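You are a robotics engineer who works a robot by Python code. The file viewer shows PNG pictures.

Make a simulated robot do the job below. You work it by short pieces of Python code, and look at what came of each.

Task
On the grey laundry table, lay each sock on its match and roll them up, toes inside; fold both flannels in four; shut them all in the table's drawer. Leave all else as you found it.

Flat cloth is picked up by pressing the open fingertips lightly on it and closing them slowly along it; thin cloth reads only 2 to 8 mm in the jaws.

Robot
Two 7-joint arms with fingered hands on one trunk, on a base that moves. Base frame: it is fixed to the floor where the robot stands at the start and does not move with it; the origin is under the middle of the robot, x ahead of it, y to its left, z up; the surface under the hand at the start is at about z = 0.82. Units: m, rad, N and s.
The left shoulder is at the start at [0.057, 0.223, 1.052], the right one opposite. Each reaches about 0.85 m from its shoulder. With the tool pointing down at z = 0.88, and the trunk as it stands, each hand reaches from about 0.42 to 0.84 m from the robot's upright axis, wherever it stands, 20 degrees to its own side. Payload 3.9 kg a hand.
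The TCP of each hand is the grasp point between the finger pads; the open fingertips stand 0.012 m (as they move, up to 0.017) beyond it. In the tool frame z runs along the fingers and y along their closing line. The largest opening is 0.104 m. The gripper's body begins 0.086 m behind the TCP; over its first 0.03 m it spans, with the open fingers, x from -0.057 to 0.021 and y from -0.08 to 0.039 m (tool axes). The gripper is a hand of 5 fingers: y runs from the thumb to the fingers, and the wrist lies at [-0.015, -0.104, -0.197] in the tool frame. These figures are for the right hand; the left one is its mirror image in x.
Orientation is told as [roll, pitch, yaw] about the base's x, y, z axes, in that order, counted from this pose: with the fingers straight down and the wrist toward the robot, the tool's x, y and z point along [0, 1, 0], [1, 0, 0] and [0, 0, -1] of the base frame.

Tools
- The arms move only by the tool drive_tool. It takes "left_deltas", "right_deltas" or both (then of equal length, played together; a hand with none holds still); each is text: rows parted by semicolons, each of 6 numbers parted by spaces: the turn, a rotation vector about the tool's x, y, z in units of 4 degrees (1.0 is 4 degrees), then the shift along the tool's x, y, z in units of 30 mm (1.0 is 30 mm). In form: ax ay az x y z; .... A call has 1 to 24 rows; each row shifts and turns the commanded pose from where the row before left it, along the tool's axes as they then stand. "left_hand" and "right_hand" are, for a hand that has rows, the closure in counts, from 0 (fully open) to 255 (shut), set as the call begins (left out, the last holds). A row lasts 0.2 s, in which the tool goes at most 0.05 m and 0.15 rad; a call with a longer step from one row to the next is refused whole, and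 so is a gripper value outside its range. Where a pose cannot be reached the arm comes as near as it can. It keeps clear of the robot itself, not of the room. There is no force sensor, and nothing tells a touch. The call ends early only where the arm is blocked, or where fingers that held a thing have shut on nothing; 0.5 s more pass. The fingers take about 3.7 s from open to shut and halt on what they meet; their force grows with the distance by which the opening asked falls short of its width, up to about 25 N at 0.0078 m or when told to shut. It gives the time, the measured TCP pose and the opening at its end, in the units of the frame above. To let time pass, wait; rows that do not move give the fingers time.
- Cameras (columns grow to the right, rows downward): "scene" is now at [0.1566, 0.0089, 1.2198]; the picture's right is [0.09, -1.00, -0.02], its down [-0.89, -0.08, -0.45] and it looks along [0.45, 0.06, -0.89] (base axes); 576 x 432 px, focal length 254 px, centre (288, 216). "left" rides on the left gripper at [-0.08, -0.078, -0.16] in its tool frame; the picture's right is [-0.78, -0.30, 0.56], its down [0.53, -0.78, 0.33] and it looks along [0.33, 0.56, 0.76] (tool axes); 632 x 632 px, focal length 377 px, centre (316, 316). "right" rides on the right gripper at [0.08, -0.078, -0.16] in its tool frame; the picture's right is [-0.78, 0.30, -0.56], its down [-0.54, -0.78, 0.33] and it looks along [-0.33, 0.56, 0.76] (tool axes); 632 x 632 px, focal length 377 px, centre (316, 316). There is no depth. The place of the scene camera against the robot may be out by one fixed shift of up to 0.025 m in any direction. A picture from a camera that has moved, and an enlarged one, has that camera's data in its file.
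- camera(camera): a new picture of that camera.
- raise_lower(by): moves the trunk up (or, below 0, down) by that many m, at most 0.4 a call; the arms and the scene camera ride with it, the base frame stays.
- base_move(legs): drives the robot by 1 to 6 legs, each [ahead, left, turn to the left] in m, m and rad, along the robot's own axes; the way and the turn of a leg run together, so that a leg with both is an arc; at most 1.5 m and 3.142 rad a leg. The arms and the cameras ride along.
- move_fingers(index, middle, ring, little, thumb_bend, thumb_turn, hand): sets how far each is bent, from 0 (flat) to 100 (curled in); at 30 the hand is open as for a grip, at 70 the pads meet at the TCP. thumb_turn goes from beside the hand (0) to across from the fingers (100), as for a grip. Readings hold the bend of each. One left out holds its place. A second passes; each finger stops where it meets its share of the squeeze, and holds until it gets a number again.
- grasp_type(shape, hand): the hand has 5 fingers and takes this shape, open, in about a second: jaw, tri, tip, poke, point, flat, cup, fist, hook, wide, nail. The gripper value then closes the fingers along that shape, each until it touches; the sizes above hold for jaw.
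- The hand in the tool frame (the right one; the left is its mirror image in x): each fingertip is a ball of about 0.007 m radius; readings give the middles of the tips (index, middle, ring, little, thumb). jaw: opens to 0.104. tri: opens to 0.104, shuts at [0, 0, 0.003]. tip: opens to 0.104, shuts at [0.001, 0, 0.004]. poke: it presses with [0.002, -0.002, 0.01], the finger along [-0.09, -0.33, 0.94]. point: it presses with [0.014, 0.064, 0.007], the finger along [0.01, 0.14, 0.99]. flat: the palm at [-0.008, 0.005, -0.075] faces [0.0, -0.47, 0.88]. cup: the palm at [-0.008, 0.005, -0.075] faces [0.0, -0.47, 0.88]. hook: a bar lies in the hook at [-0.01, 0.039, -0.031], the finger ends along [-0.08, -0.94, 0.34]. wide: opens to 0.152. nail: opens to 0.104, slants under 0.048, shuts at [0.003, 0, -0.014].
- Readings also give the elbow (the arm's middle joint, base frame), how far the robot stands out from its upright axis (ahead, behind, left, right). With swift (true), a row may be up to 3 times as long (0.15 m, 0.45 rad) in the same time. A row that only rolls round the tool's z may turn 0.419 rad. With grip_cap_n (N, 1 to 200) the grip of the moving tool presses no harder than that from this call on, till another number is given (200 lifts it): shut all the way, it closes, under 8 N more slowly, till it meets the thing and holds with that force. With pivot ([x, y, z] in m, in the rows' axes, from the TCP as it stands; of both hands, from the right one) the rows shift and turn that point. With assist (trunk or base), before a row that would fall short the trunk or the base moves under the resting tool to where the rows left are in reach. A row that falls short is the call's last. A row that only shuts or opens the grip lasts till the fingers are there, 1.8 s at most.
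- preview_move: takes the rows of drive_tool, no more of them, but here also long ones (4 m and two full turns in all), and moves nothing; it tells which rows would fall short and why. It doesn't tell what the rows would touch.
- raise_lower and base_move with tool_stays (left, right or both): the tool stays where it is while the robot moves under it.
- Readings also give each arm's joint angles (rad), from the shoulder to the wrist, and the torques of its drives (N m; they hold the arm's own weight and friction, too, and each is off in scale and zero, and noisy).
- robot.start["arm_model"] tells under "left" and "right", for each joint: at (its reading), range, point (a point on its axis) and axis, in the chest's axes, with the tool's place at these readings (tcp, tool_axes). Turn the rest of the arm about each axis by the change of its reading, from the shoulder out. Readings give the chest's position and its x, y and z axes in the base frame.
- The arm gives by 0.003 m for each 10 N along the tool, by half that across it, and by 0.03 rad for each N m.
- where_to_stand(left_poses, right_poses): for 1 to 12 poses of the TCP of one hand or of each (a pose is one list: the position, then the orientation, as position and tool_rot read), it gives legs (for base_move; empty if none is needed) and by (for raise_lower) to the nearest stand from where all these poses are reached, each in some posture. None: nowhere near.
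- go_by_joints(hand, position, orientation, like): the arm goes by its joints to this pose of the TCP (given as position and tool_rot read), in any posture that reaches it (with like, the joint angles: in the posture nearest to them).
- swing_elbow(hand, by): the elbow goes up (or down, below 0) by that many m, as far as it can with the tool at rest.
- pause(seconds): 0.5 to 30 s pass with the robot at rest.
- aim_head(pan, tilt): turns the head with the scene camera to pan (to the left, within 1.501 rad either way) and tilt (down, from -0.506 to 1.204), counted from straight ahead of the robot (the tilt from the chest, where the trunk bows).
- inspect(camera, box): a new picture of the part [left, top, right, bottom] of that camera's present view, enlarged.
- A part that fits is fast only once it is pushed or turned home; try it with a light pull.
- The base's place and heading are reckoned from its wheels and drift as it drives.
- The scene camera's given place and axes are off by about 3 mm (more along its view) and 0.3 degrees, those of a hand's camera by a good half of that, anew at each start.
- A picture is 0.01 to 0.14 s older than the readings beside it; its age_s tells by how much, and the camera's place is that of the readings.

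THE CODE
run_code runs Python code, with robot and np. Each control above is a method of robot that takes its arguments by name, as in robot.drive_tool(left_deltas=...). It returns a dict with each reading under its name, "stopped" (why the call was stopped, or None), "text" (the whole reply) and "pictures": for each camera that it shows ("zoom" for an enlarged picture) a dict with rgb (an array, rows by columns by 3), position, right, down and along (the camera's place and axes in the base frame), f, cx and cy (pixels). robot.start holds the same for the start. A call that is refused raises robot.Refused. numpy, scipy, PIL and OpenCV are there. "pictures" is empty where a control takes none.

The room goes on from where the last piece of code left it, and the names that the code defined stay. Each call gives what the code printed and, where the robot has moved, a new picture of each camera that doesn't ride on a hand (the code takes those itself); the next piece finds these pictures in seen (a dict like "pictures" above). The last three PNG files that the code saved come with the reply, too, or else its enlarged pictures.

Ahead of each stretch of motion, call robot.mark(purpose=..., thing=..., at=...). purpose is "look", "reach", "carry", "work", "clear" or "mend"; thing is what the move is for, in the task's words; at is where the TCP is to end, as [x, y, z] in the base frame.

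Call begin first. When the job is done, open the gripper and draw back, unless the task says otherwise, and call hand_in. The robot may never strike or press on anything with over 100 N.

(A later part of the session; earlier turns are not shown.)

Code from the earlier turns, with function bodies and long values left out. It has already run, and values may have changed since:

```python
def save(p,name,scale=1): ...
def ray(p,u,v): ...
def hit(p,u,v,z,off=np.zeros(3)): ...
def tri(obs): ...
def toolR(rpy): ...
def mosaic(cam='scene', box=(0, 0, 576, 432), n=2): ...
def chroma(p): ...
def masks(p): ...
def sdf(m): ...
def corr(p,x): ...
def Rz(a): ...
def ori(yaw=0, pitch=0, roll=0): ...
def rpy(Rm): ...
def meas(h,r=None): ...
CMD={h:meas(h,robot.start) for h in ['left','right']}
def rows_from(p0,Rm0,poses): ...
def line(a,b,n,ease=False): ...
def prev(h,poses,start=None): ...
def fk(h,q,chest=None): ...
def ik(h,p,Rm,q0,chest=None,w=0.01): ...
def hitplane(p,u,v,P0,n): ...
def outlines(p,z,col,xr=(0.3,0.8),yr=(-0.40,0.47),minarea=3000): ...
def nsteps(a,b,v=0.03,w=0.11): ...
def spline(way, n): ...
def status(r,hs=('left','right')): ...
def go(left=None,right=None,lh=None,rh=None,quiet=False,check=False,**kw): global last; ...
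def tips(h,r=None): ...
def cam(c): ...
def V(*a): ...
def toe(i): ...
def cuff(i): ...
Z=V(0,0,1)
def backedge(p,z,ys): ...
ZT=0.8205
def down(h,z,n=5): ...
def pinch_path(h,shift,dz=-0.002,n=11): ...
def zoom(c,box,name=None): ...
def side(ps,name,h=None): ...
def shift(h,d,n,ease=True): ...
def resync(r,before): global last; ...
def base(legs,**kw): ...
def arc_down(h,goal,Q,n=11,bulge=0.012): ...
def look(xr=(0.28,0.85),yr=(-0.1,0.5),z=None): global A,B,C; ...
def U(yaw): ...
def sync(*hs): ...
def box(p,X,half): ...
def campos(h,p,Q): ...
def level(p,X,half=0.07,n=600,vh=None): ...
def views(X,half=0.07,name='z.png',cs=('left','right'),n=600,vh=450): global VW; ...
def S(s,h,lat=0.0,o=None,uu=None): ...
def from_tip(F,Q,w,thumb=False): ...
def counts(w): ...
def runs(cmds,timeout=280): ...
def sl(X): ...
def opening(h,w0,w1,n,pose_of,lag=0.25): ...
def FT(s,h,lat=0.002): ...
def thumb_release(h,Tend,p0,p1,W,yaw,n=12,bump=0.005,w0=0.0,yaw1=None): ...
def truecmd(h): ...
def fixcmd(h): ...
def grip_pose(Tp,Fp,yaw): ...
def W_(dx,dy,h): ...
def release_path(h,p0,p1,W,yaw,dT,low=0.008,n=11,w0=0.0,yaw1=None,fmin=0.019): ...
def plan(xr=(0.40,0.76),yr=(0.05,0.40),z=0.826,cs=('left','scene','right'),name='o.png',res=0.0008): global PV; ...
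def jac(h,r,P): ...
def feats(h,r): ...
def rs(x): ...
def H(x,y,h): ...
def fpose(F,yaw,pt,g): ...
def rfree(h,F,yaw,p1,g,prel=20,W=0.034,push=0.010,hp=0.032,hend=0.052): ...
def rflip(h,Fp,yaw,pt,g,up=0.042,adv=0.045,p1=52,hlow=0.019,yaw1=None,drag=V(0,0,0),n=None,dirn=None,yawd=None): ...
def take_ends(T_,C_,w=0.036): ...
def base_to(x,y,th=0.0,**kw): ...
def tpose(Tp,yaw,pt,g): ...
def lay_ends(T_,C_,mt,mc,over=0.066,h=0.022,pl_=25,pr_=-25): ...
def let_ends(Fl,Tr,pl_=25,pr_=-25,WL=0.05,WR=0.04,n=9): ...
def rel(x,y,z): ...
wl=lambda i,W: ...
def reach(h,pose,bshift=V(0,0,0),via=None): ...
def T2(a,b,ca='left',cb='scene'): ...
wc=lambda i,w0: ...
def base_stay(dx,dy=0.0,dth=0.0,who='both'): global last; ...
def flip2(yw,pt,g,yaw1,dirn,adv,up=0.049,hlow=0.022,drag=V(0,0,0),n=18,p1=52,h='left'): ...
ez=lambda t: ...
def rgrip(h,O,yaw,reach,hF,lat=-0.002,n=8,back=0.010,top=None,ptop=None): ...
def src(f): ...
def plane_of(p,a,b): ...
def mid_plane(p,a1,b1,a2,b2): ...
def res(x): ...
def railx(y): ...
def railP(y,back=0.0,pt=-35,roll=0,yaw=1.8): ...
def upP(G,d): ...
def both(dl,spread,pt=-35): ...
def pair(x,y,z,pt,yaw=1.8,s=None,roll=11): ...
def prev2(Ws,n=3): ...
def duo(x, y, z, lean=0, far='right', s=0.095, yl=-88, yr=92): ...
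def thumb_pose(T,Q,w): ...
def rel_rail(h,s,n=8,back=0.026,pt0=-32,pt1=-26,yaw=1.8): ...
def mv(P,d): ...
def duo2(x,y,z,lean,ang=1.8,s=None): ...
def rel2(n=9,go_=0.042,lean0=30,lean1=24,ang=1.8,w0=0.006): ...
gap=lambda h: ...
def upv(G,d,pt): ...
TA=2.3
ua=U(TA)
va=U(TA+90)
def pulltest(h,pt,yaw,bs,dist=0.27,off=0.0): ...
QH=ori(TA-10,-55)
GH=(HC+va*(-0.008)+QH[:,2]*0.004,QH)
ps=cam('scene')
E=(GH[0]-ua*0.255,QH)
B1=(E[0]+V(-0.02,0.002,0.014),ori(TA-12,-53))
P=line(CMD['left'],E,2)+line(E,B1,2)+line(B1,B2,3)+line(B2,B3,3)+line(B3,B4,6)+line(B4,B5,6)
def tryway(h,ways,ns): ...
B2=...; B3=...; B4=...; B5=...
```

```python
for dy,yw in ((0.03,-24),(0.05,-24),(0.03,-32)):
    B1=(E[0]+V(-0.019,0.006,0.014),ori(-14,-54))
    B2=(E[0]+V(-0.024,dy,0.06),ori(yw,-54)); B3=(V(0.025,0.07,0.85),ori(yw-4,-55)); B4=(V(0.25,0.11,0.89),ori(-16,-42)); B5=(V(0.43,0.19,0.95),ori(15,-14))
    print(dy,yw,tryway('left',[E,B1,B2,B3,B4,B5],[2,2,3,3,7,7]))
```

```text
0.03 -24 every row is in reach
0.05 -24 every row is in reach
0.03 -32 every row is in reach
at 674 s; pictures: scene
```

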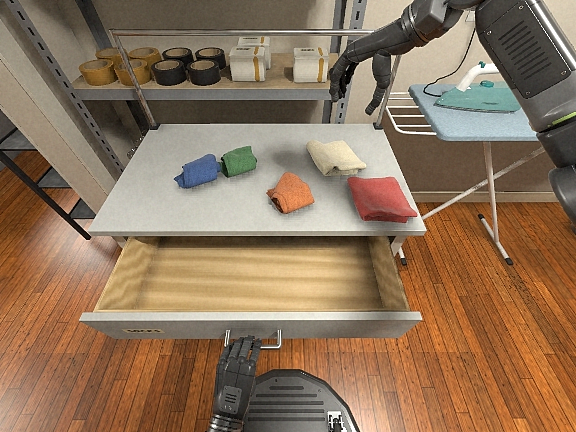

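```python
dy,yw=0.03,-24
B1=(E[0]+V(-0.019,0.006,0.014),ori(-14,-54)); B2=(E[0]+V(-0.024,dy,0.06),ori(yw,-54)); B3=(V(0.025,0.07,0.855),ori(yw-4,-55)); B4=(V(0.25,0.11,0.895),ori(-16,-42)); B5=(V(0.44,0.195,0.94),ori(18,-12))
robot.mark(purpose='work',thing='drawer',at=[float(v) for v in E[0]])
r=go(left=line(CMD['left'],E,4,True))
robot.mark(purpose='clear',thing='drawer',at=[float(v) for v in B3[0]])
E0=(E[0]+ua*0.002,QH)
r=go(left=[E0]*4+line(E0,B1,3)+line(B1,B2,3)+line(B2,B3,3),lh=counts(0.034),check=True)
robot.mark(purpose='reach',thing='blue socks',at=[float(v) for v in B5[0]])
ER=(V(0.36,-0.10,0.955),ori(32,-10))
r=go(left=spline([B3,B4,B5],16),right=line(CMD['right'],ER,16,True),lh=0,rh=0,check=True)
pl=cam('left'); pr=cam('right'); side([pl,pr],'h.png')
plan(xr=(0.30,0.66),yr=(-0.16,0.34),z=0.835,res=0.0009)
```

```text
left pos [0.0164 0.0111 0.7154] err mm [2.6 1.  0.8] rot err deg 0.84 rpy [  0.7 -54.9  -9. ] w 0.0 bend [69.0, 71.0, 71.0, 72.0, 67.0, 100.0] q [0.028, 0.571, -1.682, 1.682, -1.702, -1.532, 2.021] tq [-2.6, 1.96, -2.34, 4.47, -1.4, -1.07, 0.12]
left pos [0.024  0.0718 0.8576] err mm [-1.   1.8  2.6] rot err deg 0.3 rpy [  0.  -55.  -28.3] w 0.036 bend [57.0, 57.0, 57.0, 57.0, 55.0, 100.0] q [0.253, 1.159, -1.806, 2.295, -1.801, -1.192, 2.065] tq [2.34, 6.0, 0.91, 4.65, -1.12, -0.57, 0.13]
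left pos [0.4397 0.1934 0.9424] err mm [-0.3 -1.6  2.4] rot err deg 0.41 rpy [  0.  -12.   17.6] w 0.1031 bend [31.0, 30.0, 30.0, 30.0, 33.0, 97.0] q [1.299, 0.714, -1.328, 1.602, 0.548, -1.269, 1.23] tq [17.56, 1.37, 6.78, 0.82, -1.0, 0.42, 0.12]
right pos [ 0.3597 -0.0999  0.9574] err mm [-0.3  0.1  2.4] rot err deg 0.38 rpy [  0.3 -10.   32.2] w 0.0976 bend [31.0, 30.0, 30.0, 31.0, 34.0, 97.0] q [1.068, 0.572, -1.016, 1.843, 0.759, -1.19, 0.569] tq [20.33, 2.13, 4.66, 2.42, -0.36, 0.69, 0.13]
at 684 s; pictures: scene, h.png, o.png
```

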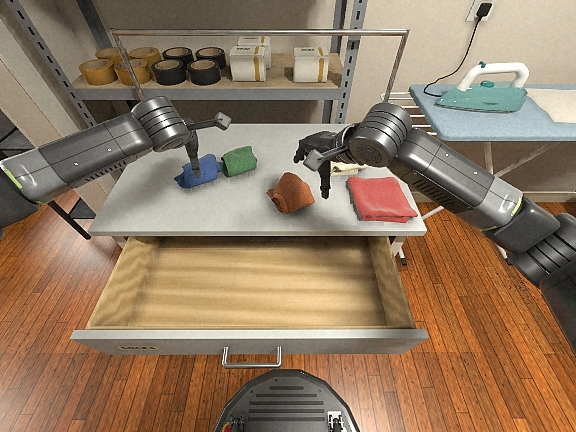

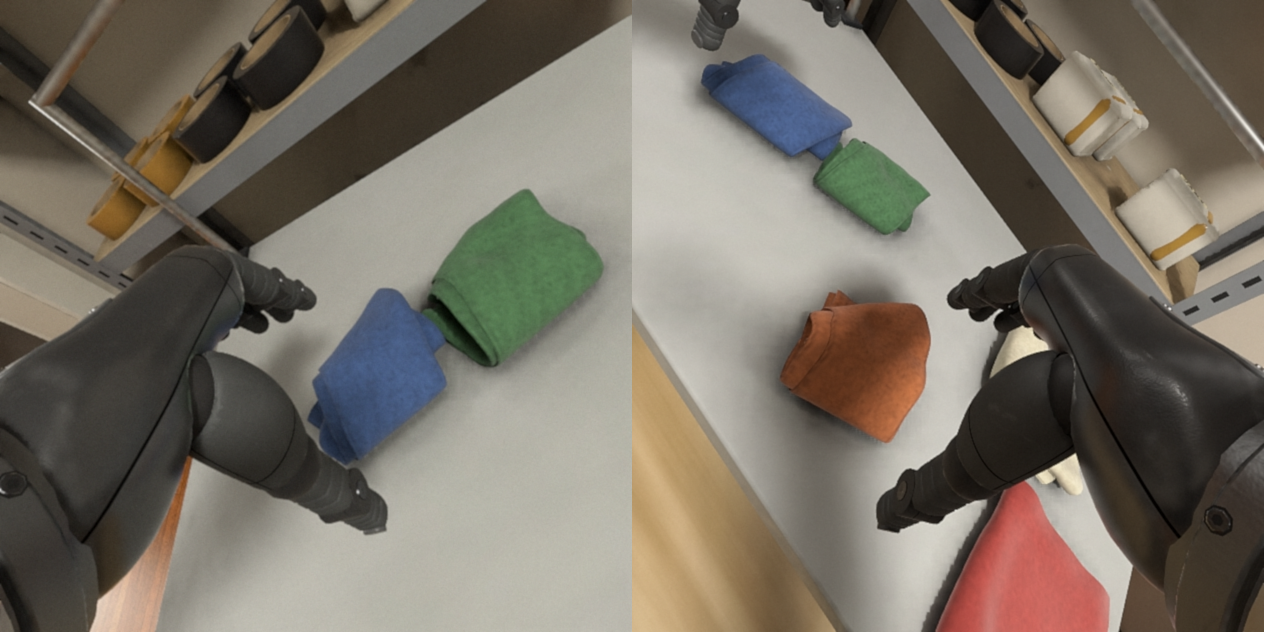

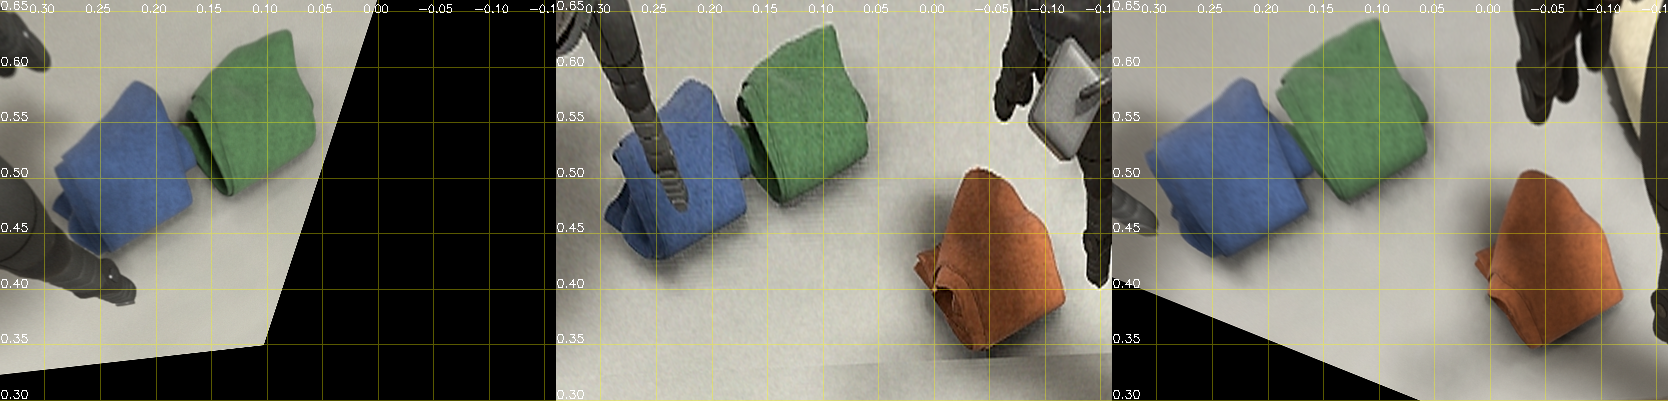

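```python
views(V(0.5,0.228,0.835),0.10,'z.png',cs=('left','right','scene'),n=600,vh=450)
zs=zoom('scene',(60,225,200,345)); save(zs,'zs.png')
zs2=zoom('scene',(330,225,470,345)); save(zs2,'zs2.png')
```

```text
at 687 s; pictures: z.png, zs.png, zs2.png
```

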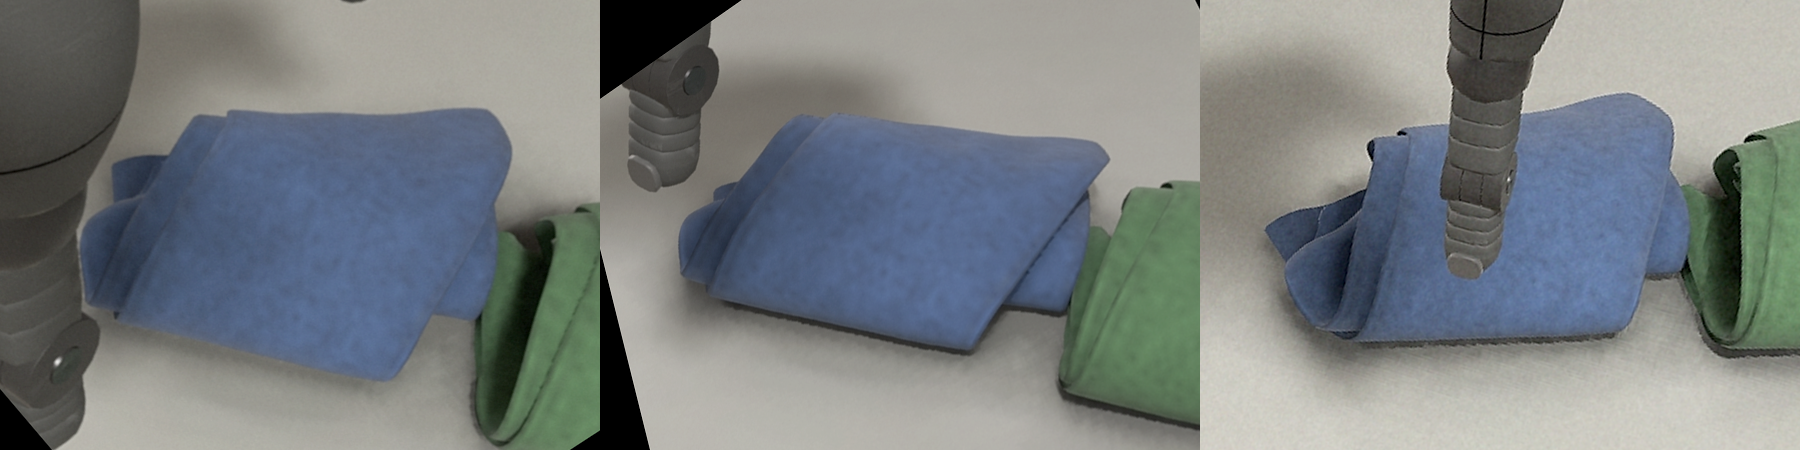

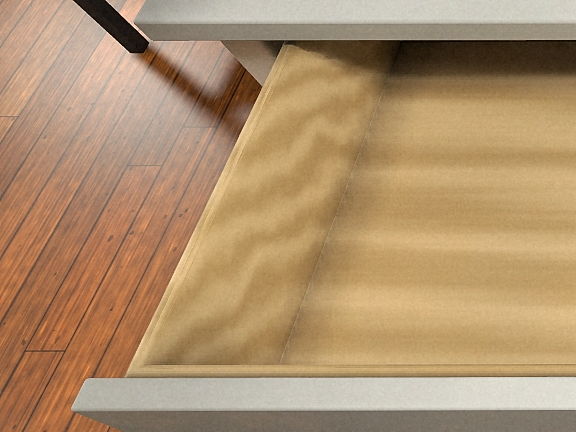

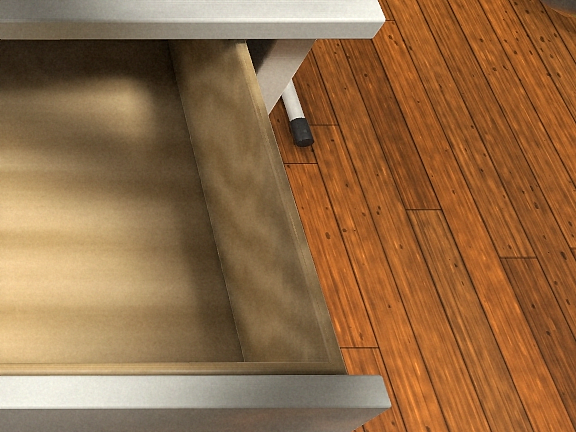

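```python
print('panel',[hit(zs,*uv,0.798).round(3) for uv in [(86,378),(73,411)]],[hit(zs2,*uv,0.798).round(3) for uv in [(381,376),(390,407)]])
for zt in (0.77,0.78,0.79):
    a=hit(zs,145,365,zt); b=hit(zs2,330,362,zt)
    print(zt,a.round(3),b.round(3),hitplane(zs,281,365,a,va).round(3),hitplane(zs,400,42,a,va).round(3),hitplane(zs2,243,362,b,va).round(3))
for nm,a,b,c in [('rear R',(390,378),(373,350),(423,333)),('rear L',(115,316),(103,290),(160,338)),('front R',(490,112),(495,143),(432,94)),('front L',(230,111),(228,115),(203,130)),('inner R',(477,318),(464,311),(483,270)),('cuff L',(113,162),(115,186),(66,232))]:
    print(nm,tri([ray(VW['left'],*a),ray(VW['right'],*b),ray(VW['scene'],*c)]))
```

```text
panel [array([0.048, 0.38 , 0.798]), array([0.031, 0.377, 0.798])] [array([ 0.081, -0.341,  0.798]), array([ 0.064, -0.341,  0.798])]
0.77 [0.063 0.371 0.77 ] [ 0.096 -0.327  0.77 ] [0.102 0.372 0.633] [0.388 0.384 0.64 ] [ 0.136 -0.325  0.629]
0.78 [0.061 0.363 0.78 ] [ 0.092 -0.322  0.78 ] [0.099 0.365 0.646] [0.38  0.376 0.652] [ 0.132 -0.321  0.641]
0.79 [0.058 0.356 0.79 ] [ 0.089 -0.318  0.79 ] [0.095 0.357 0.658] [0.372 0.368 0.664] [ 0.128 -0.316  0.654]
rear R (array([0.48424098, 0.17408074, 0.82119427]), [np.float64(0.0017996263706807891), np.float64(0.0008347452492906492), np.float64(0.00119604245934386)])
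rear L (array([0.43412599, 0.24537142, 0.82971479]), [np.float64(0.0011056324522966741), np.float64(0.0014257839300896222), np.float64(0.0006010788030224032)])
front R (array([0.58115249, 0.21553284, 0.84131934]), [np.float64(0.001502420119609983), np.float64(0.0005228677817729868), np.float64(0.001118556454464661)])
front L (array([0.50120332, 0.26461626, 0.86122191]), [np.float64(0.00158959282037459), np.float64(0.0015431778582062777), np.float64(0.00013885055664988256)])
inner R (array([0.51917556, 0.16841078, 0.8235825 ]), [np.float64(0.0018932896491435968), np.float64(0.0010620197110911616), np.float64(0.0008776645139868759)])
cuff L (array([0.47874668, 0.30673066, 0.82078819]), [np.float64(0.0005500271329292115), np.float64(0.0013738112482052302), np.float64(0.0014849849670516178)])
at 687 s; pictures: none, as the robot has not moved
```

```python
GB=(V(0.5115,0.2187,ZT+0.0135),ori(23,0))
print(tryway('left',[(GB[0]+Z*0.06,GB[1]),GB],[3,2]))
robot.mark(purpose='reach',thing='blue socks',at=[float(v) for v in GB[0]])
r=robot.grasp_type(shape='wide',hand='left'); last=r; print(r['left_width'],r['left_fingertips'])
cw=lambda w:int(round(255*(1-w/0.152)))
Lp=spline([CMD['left'],(GB[0]+V(-0.008,-0.003,0.06),ori(22.5,-2)),(GB[0]+Z*0.004,GB[1])],10)
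r=go(left=Lp,lh=cw(0.128),check=True)
print((tips('left')-Z*ZT).round(4).tolist(),r['left_fingertips'])
views(V(0.505,0.225,0.835),0.11,'z.png',cs=('left','right','scene'),n=600,vh=450)
```

```text
every row is in reach
0.1513 [[-0.0061, 0.0823, -0.0144], [0.0117, 0.0823, -0.0131], [0.0276, 0.08, -0.0138], [0.045, 0.0745, -0.0355], [-0.002, -0.0835, -0.0144]]
left pos [0.5109 0.2167 0.8401] err mm [-0.6 -2.   2.1] rot err deg 0.29 rpy [ 0.2  0.1 22.8] w 0.1269 bend [24.0, 23.0, 22.0, 15.0, 0.0, 100.0] q [1.264, 0.403, -1.314, 0.843, 0.738, -1.021, 0.955] tq [21.12, -0.04, 4.64, 0.89, -0.66, 0.62, 0.04]
[[0.578, 0.2382, 0.023], [0.5729, 0.2536, 0.0222], [0.5675, 0.2686, 0.0267], [0.5569, 0.2825, 0.0471], [0.4451, 0.1897, 0.0247]] [[-0.0062, 0.0702, -0.0036], [0.01, 0.0714, -0.0027], [0.0259, 0.0723, -0.0072], [0.0429, 0.0678, -0.0275], [0.0006, -0.0711, -0.005]]
at 694 s; pictures: scene, z.png
```

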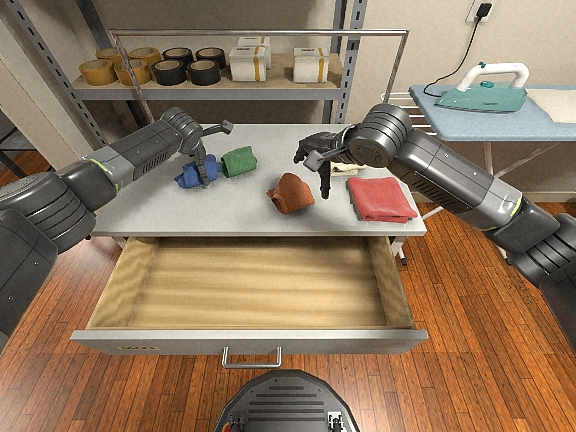

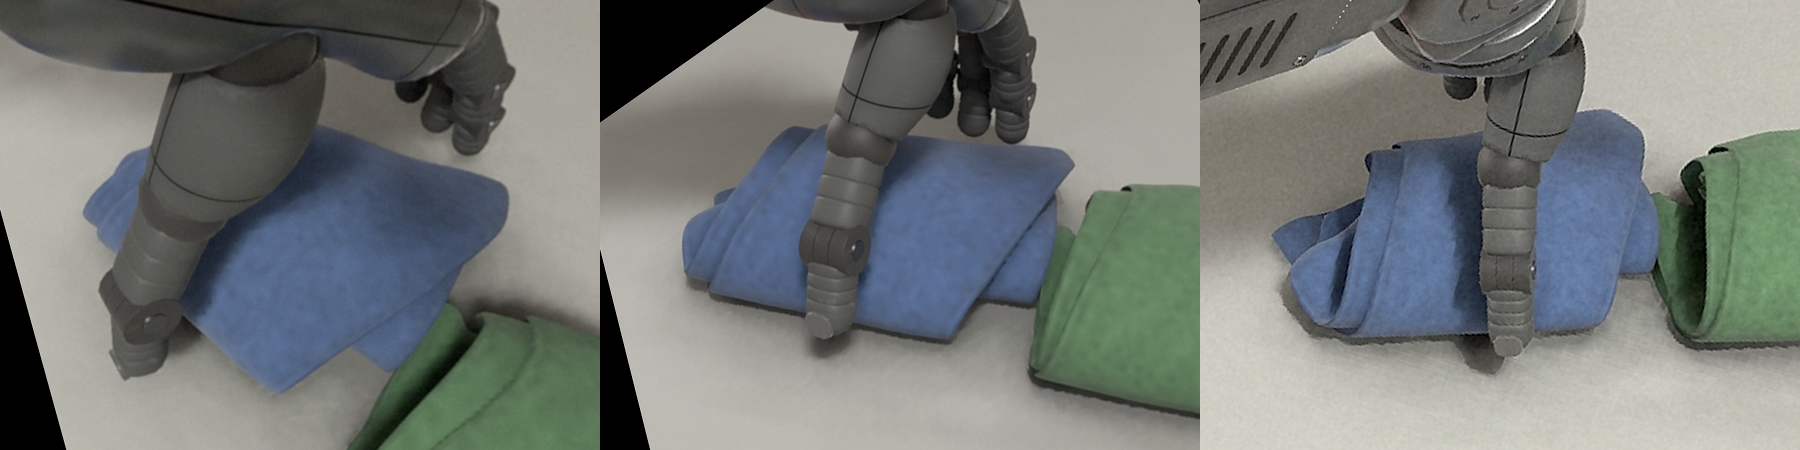

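```python
G=(V(0.5115,0.2187,ZT+0.0112),ori(23,0))
robot.mark(purpose='reach',thing='blue socks',at=[float(v) for v in G[0]])
r=go(left=line(CMD['left'],G,2)+[G]*9,lh=cw(0.05),grip_cap_n=8)
print((tips('left')-Z*ZT).round(4).tolist(),gap('left'))
views(V(0.505,0.225,0.84),0.10,'z.png',cs=('left','right','scene'),n=600,vh=450)
```

```text
left pos [0.5112 0.2171 0.8341] err mm [-0.3 -1.6  2.4] rot err deg 0.26 rpy [ 0.2  0.  22.8] w 0.0316 bend [61.0, 60.0, 64.0, 64.0, 55.0, 100.0] q [1.255, 0.394, -1.314, 0.826, 0.735, -1.007, 0.953] tq [21.11, 0.42, 4.38, 1.08, -0.53, 0.46, 0.07]
[[0.5326, 0.2193, 0.0102], [0.5255, 0.2349, 0.0096], [0.5155, 0.2483, 0.0138], [0.5103, 0.263, 0.0257], [0.4848, 0.2058, 0.0106]] 0.0348
at 697 s; pictures: scene, z.png
```

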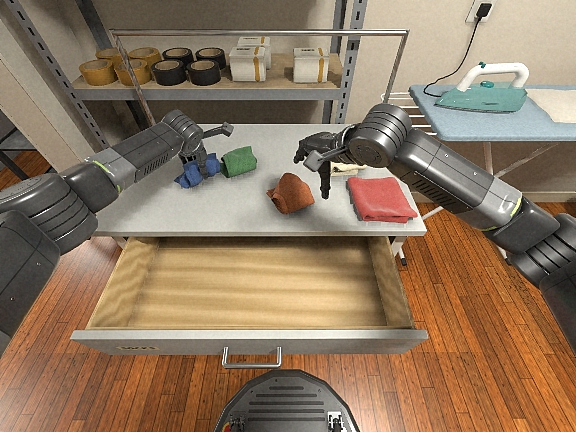

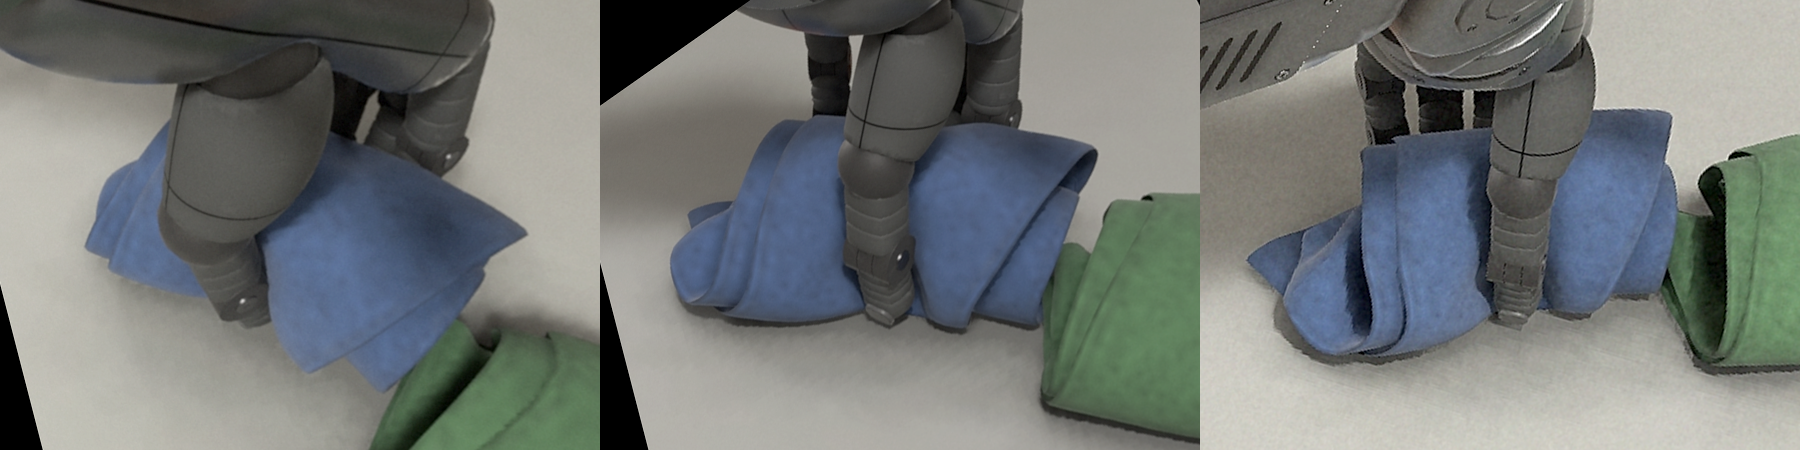

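```python
robot.mark(purpose='carry',thing='blue socks',at=[0.18,0.27,0.69])
Lp=[(G[0]+Z*0.0005,G[1])]*2+spline([G,(G[0]+V(-0.002,0.001,0.03),G[1]),(G[0]+V(-0.025,0.008,0.085),ori(21,-2))],9)
r=go(left=Lp,lh=190,check=True)
print((tips('left')-Z*ZT).round(4).tolist(),gap('left'))
views(CMD['left'][0]-Z*0.01,0.10,'z.png',cs=('left','right','scene'),n=600,vh=520)
```

```text
left pos [0.4855 0.2244 0.919 ] err mm [-1.  -2.3  2.3] rot err deg 0.37 rpy [ 0.  -2.  20.6] w 0.0372 bend [55.0, 55.0, 55.0, 55.0, 55.0, 100.0] q [1.34, 0.579, -1.299, 1.182, 0.763, -1.187, 0.99] tq [20.72, 0.59, 6.14, 0.48, -0.56, 0.46, 0.04]
[[0.5131, 0.2278, 0.0954], [0.5059, 0.2438, 0.0956], [0.5017, 0.2591, 0.0991], [0.4963, 0.2746, 0.1118], [0.4606, 0.2147, 0.0945]] 0.0386
at 702 s; pictures: scene, z.png
```

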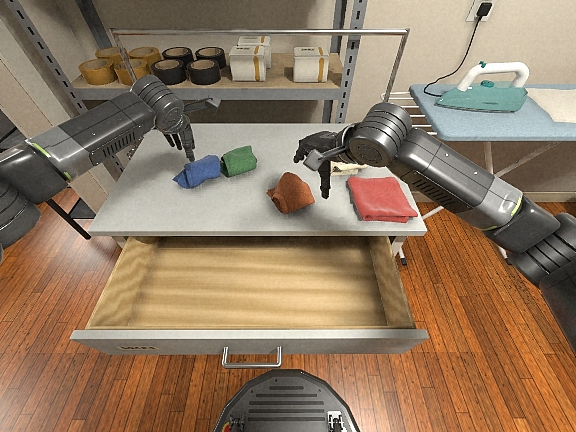

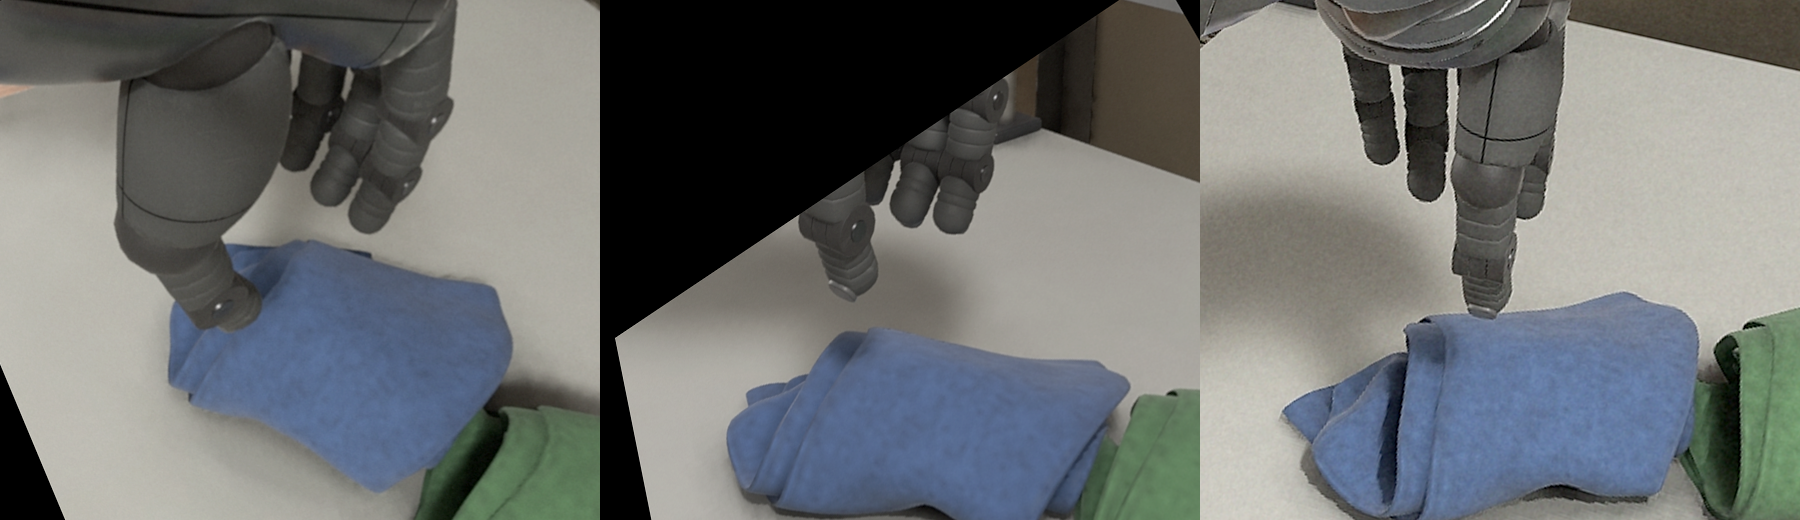

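```python
views(V(0.51,0.228,0.835),0.10,'z.png',cs=('left','right','scene'),n=600,vh=450)
plan(xr=(0.42,0.66),yr=(0.04,0.34),z=0.835,res=0.0006)
```

```text
at 705 s; pictures: z.png, o.png
```

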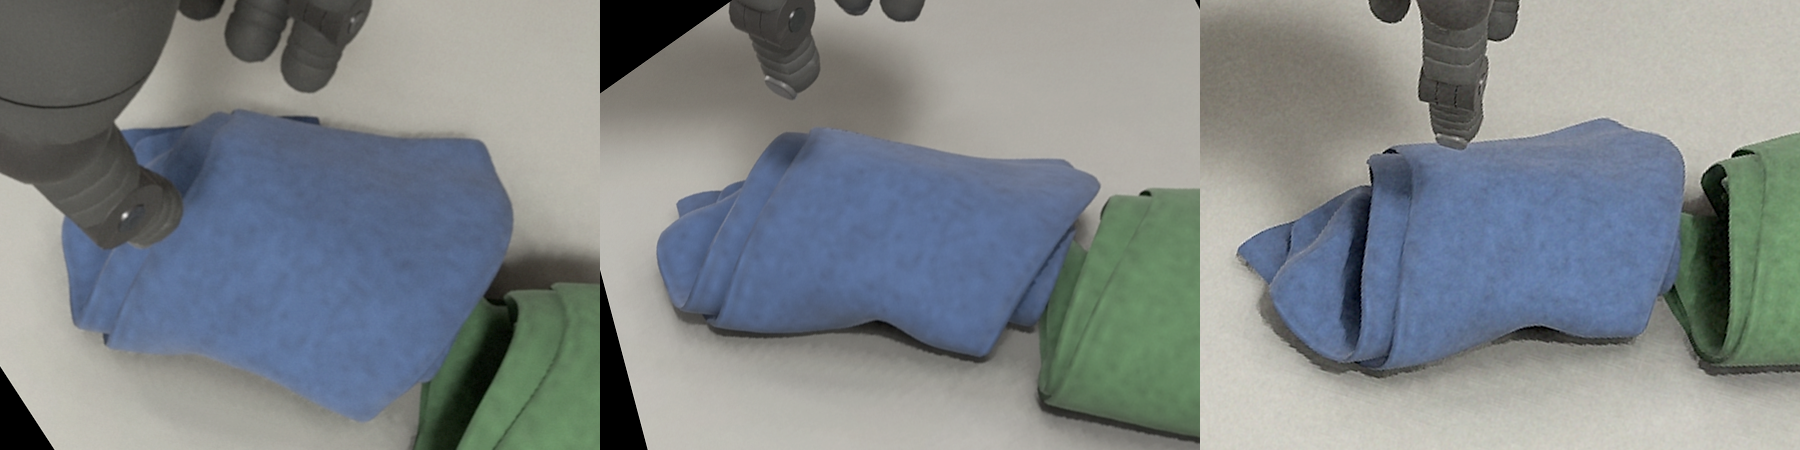

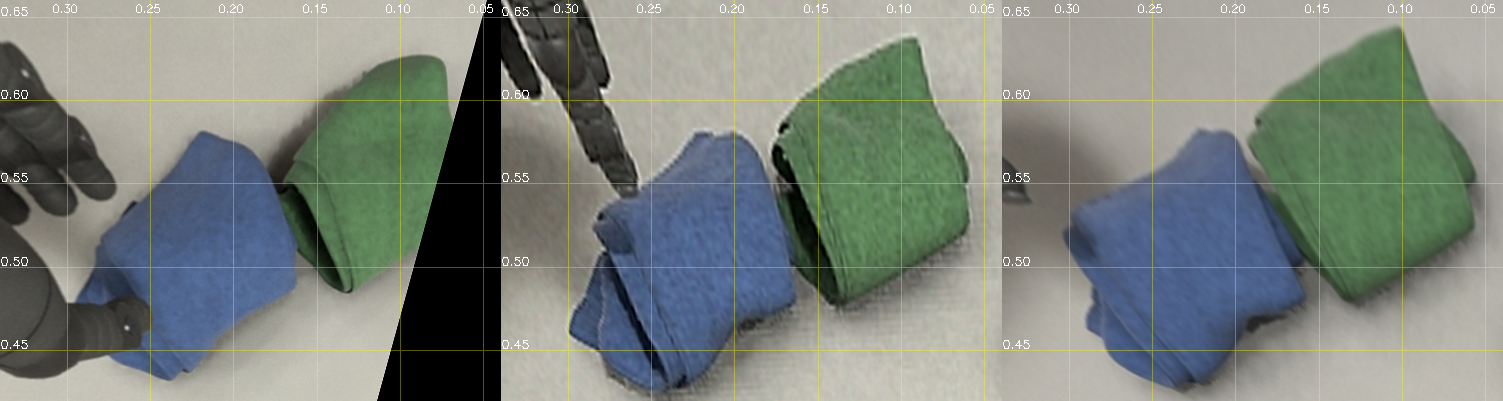

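```python
G=(V(0.509,0.2175,ZT+0.0112),ori(28,0))
robot.mark(purpose='mend',thing='blue socks',at=[float(v) for v in G[0]])
Lp=line(CMD['left'],(G[0]+Z*0.055,G[1]),8,True)+line((G[0]+Z*0.055,G[1]),(G[0]+Z*0.003,G[1]),5,True)
r=go(left=Lp,lh=cw(0.114),check=True)
print((tips('left')-Z*ZT).round(4).tolist(),gap('left'))
r=go(left=line(CMD['left'],G,2)+[G]*11,lh=255,grip_cap_n=8)
print((tips('left')-Z*ZT).round(4).tolist(),gap('left'))
views(V(0.505,0.225,0.84),0.10,'z.png',cs=('left','right','scene'),n=600,vh=450)
```

```text
left pos [0.5081 0.2152 0.837 ] err mm [-0.9 -2.3  2.3] rot err deg 0.46 rpy [ 0.2 -0.1 27.6] w 0.1141 bend [28.0, 27.0, 27.0, 24.0, 38.0, 97.0] q [1.255, 0.386, -1.306, 0.846, 0.684, -1.075, 1.054] tq [21.88, 0.92, 4.78, 1.4, -0.62, 0.37, 0.08]
[[0.5663, 0.2393, 0.0166], [0.5603, 0.2541, 0.0146], [0.5524, 0.2699, 0.0197], [0.5429, 0.2815, 0.0398], [0.4513, 0.1855, 0.0178]] 0.11280000000000003
left pos [0.5086 0.2157 0.8351] err mm [-0.4 -1.8  3.4] rot err deg 0.46 rpy [ 0.2 -0.1 27.6] w 0.0281 bend [61.0, 62.0, 63.0, 55.0, 56.0, 100.0] q [1.253, 0.382, -1.304, 0.838, 0.682, -1.068, 1.051] tq [21.04, 0.44, 4.36, 0.94, -0.58, 0.39, 0.09]
[[0.5271, 0.2189, 0.0109], [0.5188, 0.2328, 0.0116], [0.5115, 0.2471, 0.0152], [0.5151, 0.2659, 0.0275], [0.4854, 0.2036, 0.012]] 0.029200000000000004
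at 713 s; pictures: scene, z.png
```

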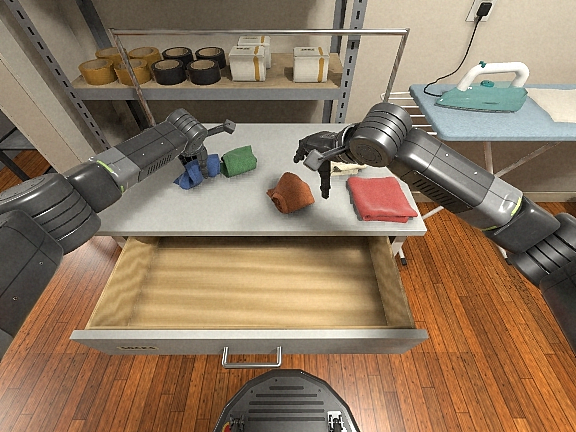

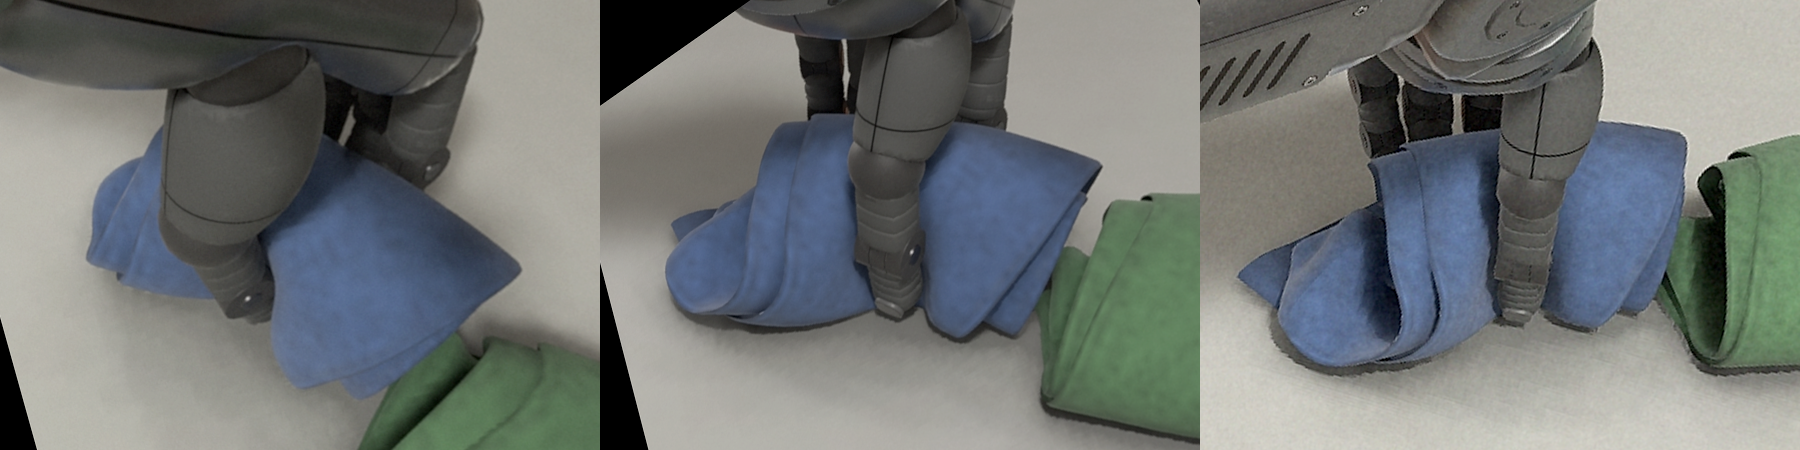

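```python
robot.mark(purpose='carry',thing='blue socks',at=[0.18,0.27,0.69])
Lp=[(G[0]+Z*0.002,G[1]),(G[0]+Z*0.004,G[1])]+spline([(G[0]+Z*0.004,G[1]),(G[0]+V(-0.002,0.002,0.03),G[1]),(G[0]+V(-0.03,0.012,0.085),ori(24,-2))],9)
r=go(left=Lp,lh=255,grip_cap_n=12,check=True)
print((tips('left')-Z*ZT).round(4).tolist(),gap('left'))
views(CMD['left'][0]-Z*0.01,0.10,'z.png',cs=('left','right','scene'),n=600,vh=520)
```

```text
left pos [0.4779 0.2275 0.9202] err mm [-1.1 -2.   3.5] rot err deg 0.33 rpy [ 0.1 -1.8 23.8] w 0.0 bend [68.0, 70.0, 71.0, 72.0, 62.0, 100.0] q [1.328, 0.588, -1.283, 1.215, 0.733, -1.239, 1.051] tq [20.75, 0.25, 6.34, 0.78, -0.61, 0.56, 0.05]
[[0.4861, 0.2226, 0.0964], [0.4768, 0.2407, 0.0946], [0.4675, 0.2537, 0.0984], [0.463, 0.2668, 0.1109], [0.4582, 0.2199, 0.0949]] 0.0113
at 717 s; pictures: scene, z.png
```

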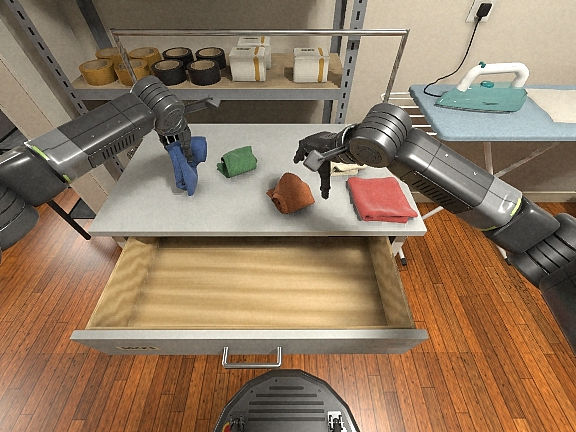

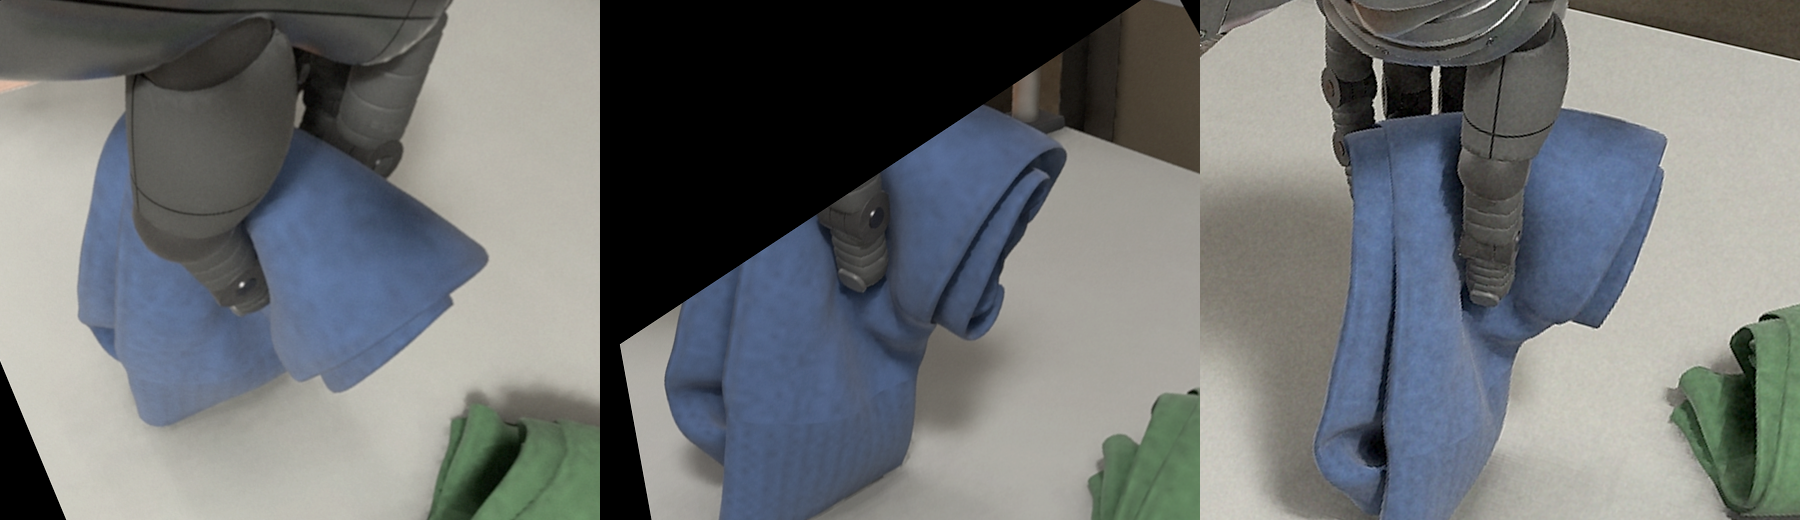

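```python
Lp=spline([CMD['left'],(V(0.42,0.21,0.955),ori(0,-2)),(V(0.27,0.14,0.945),ori(-48,0)),(V(0.19,0.085,0.885),ori(-78,0)),(V(0.18,0.075,0.82),ori(-87,0))],22)
r=go(left=Lp,check=True)
print(gap('left'))
pl=cam('left'); pr=cam('right'); side([pl,pr],'h.png')
ps=cam('scene'); zs=zoom('scene',(150,190,330,340)); save(zs,'zs.png')
```

```text
left pos [0.1778 0.0758 0.8231] err mm [-2.2  0.8  3.1] rot err deg 0.62 rpy [  0.    0.1 -87.6] w 0.0 bend [68.0, 71.0, 72.0, 72.0, 63.0, 99.0] q [1.04, 0.925, -1.391, 1.946, 1.564, -0.909, -0.716] tq [13.68, 1.91, 6.5, 1.6, 0.5, 0.52, 0.01]
0.0088
at 725 s; pictures: scene, h.png, zs.png
```

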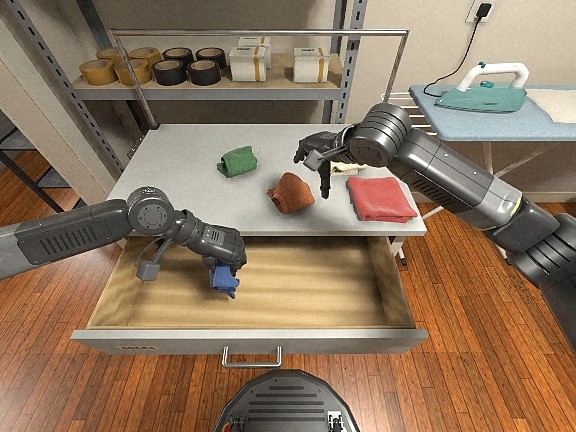

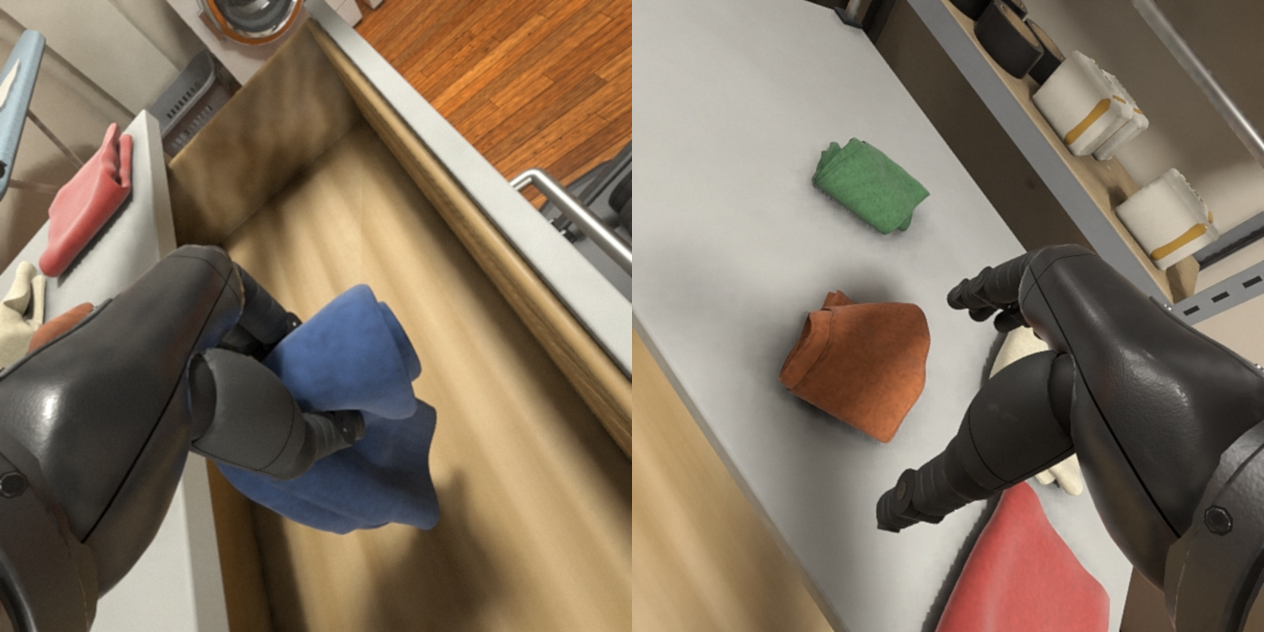

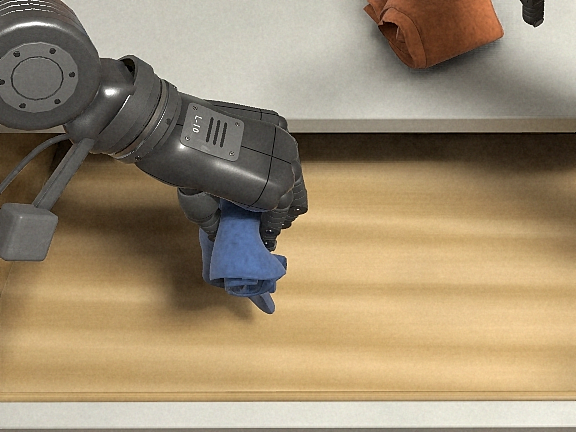

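```python
zs2=zoom('scene',(330,225,470,345)); zl=zoom('left',(200,0,460,260)); save(zl,'zl.png'); save(zs2,'zs2.png')
o,n=plane_of(zs2,(243,362),(170,42))
print([hitplane(pl,*uv,o,n).round(4) for uv in [(222,243),(290,185),(362,125)]])
print('top corner',tri([ray(pl,308,24),ray(zs2,330,362)]))
print('cuff',tri([ray(pl,430,529),ray(zs,271,314)]))
views(CMD['left'][0]-Z*0.03,0.09,'z.png',cs=('left','scene'),n=600,vh=600)
```

```text
[array([ 0.3709, -0.3105,  0.6463]), array([ 0.2268, -0.3159,  0.6456]), array([ 0.0982, -0.3215,  0.6425])]
top corner (array([ 0.08950893, -0.31949624,  0.78578286]), [np.float64(0.0008960344670400339), np.float64(0.0008960344670400144)])
cuff (array([0.2757057 , 0.14644295, 0.44097856]), [np.float64(0.014059148474879083), np.float64(0.014059148474879074)])
at 728 s; pictures: zl.png, zs2.png, z.png
```

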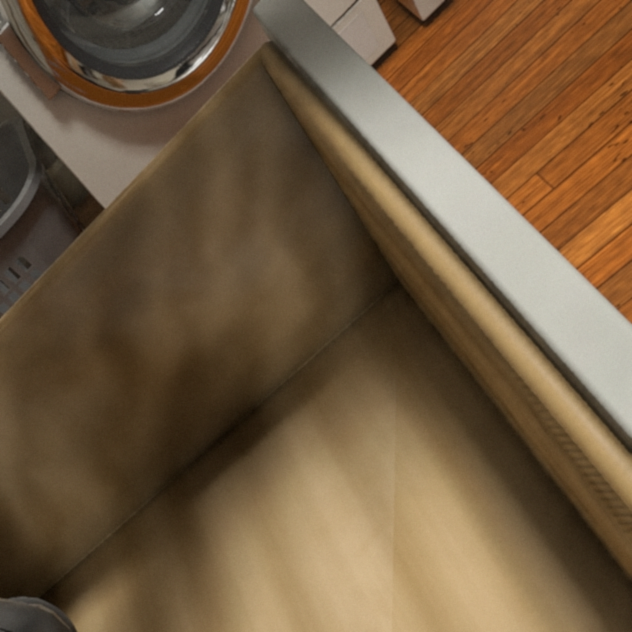

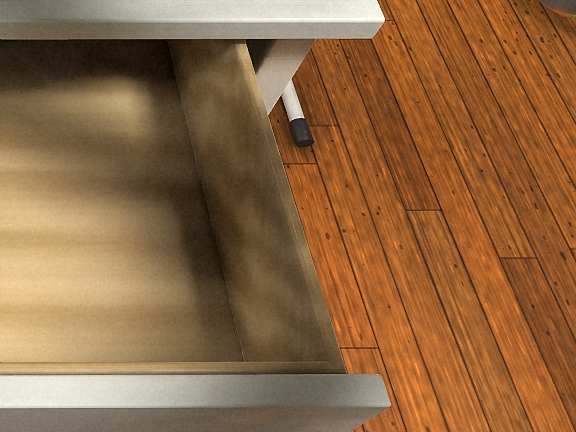

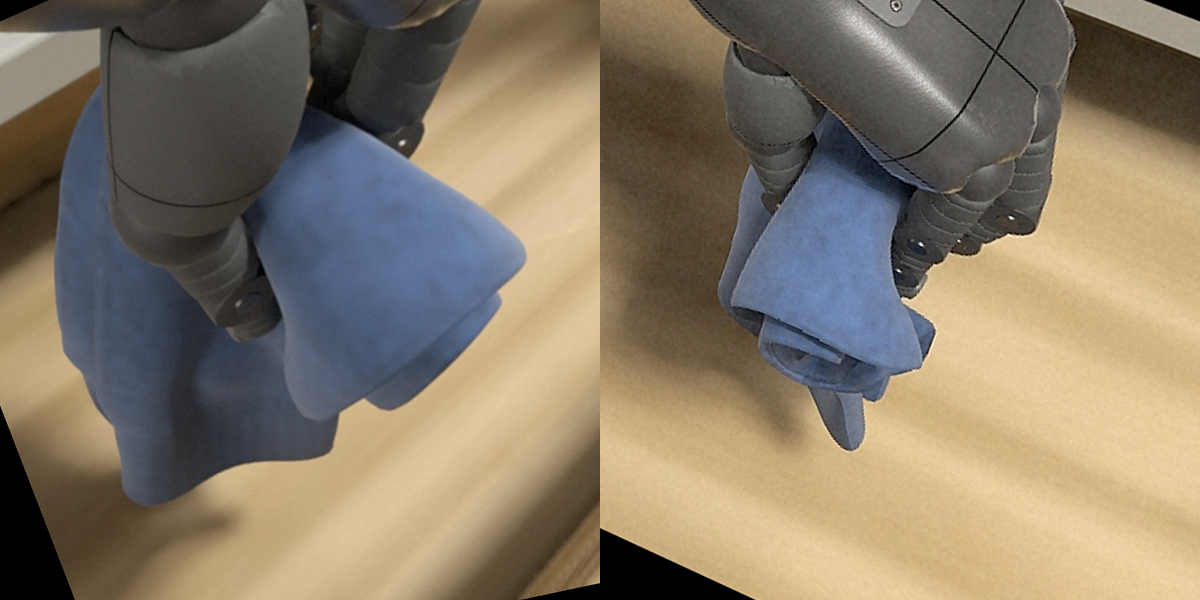

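```python
print([hitplane(zl,*uv,o,n).round(4) for uv in [(47,592),(110,537),(300,368),(398,285)]])
T_,e=tri([ray(zl,266,52),ray(zs2,330,362)]); print(T_,e)
o_,d_=ray(zl,398,285); t=((T_[:2]-o_[:2])@d_[:2])/(d_[:2]@d_[:2]); print(o_+d_*t)
print('cuff near corner',T2((332,453),(250,449)))
```

```text
[array([ 0.3742, -0.309 ,  0.65  ]), array([ 0.3156, -0.3108,  0.6506]), array([ 0.1596, -0.315 ,  0.6544]), array([ 0.0916, -0.3178,  0.6533])]
[ 0.08814844 -0.31835524  0.78776789] [np.float64(0.0016315360713528174), np.float64(0.001631536071352895)]
[ 0.09158748 -0.31837812  0.65286397]
cuff near corner (array([0.15564032, 0.08132381, 0.71954908]), [np.float64(0.0011447071623190749), np.float64(0.0011447071623190384)])
at 728 s; pictures: none, as the robot has not moved
```

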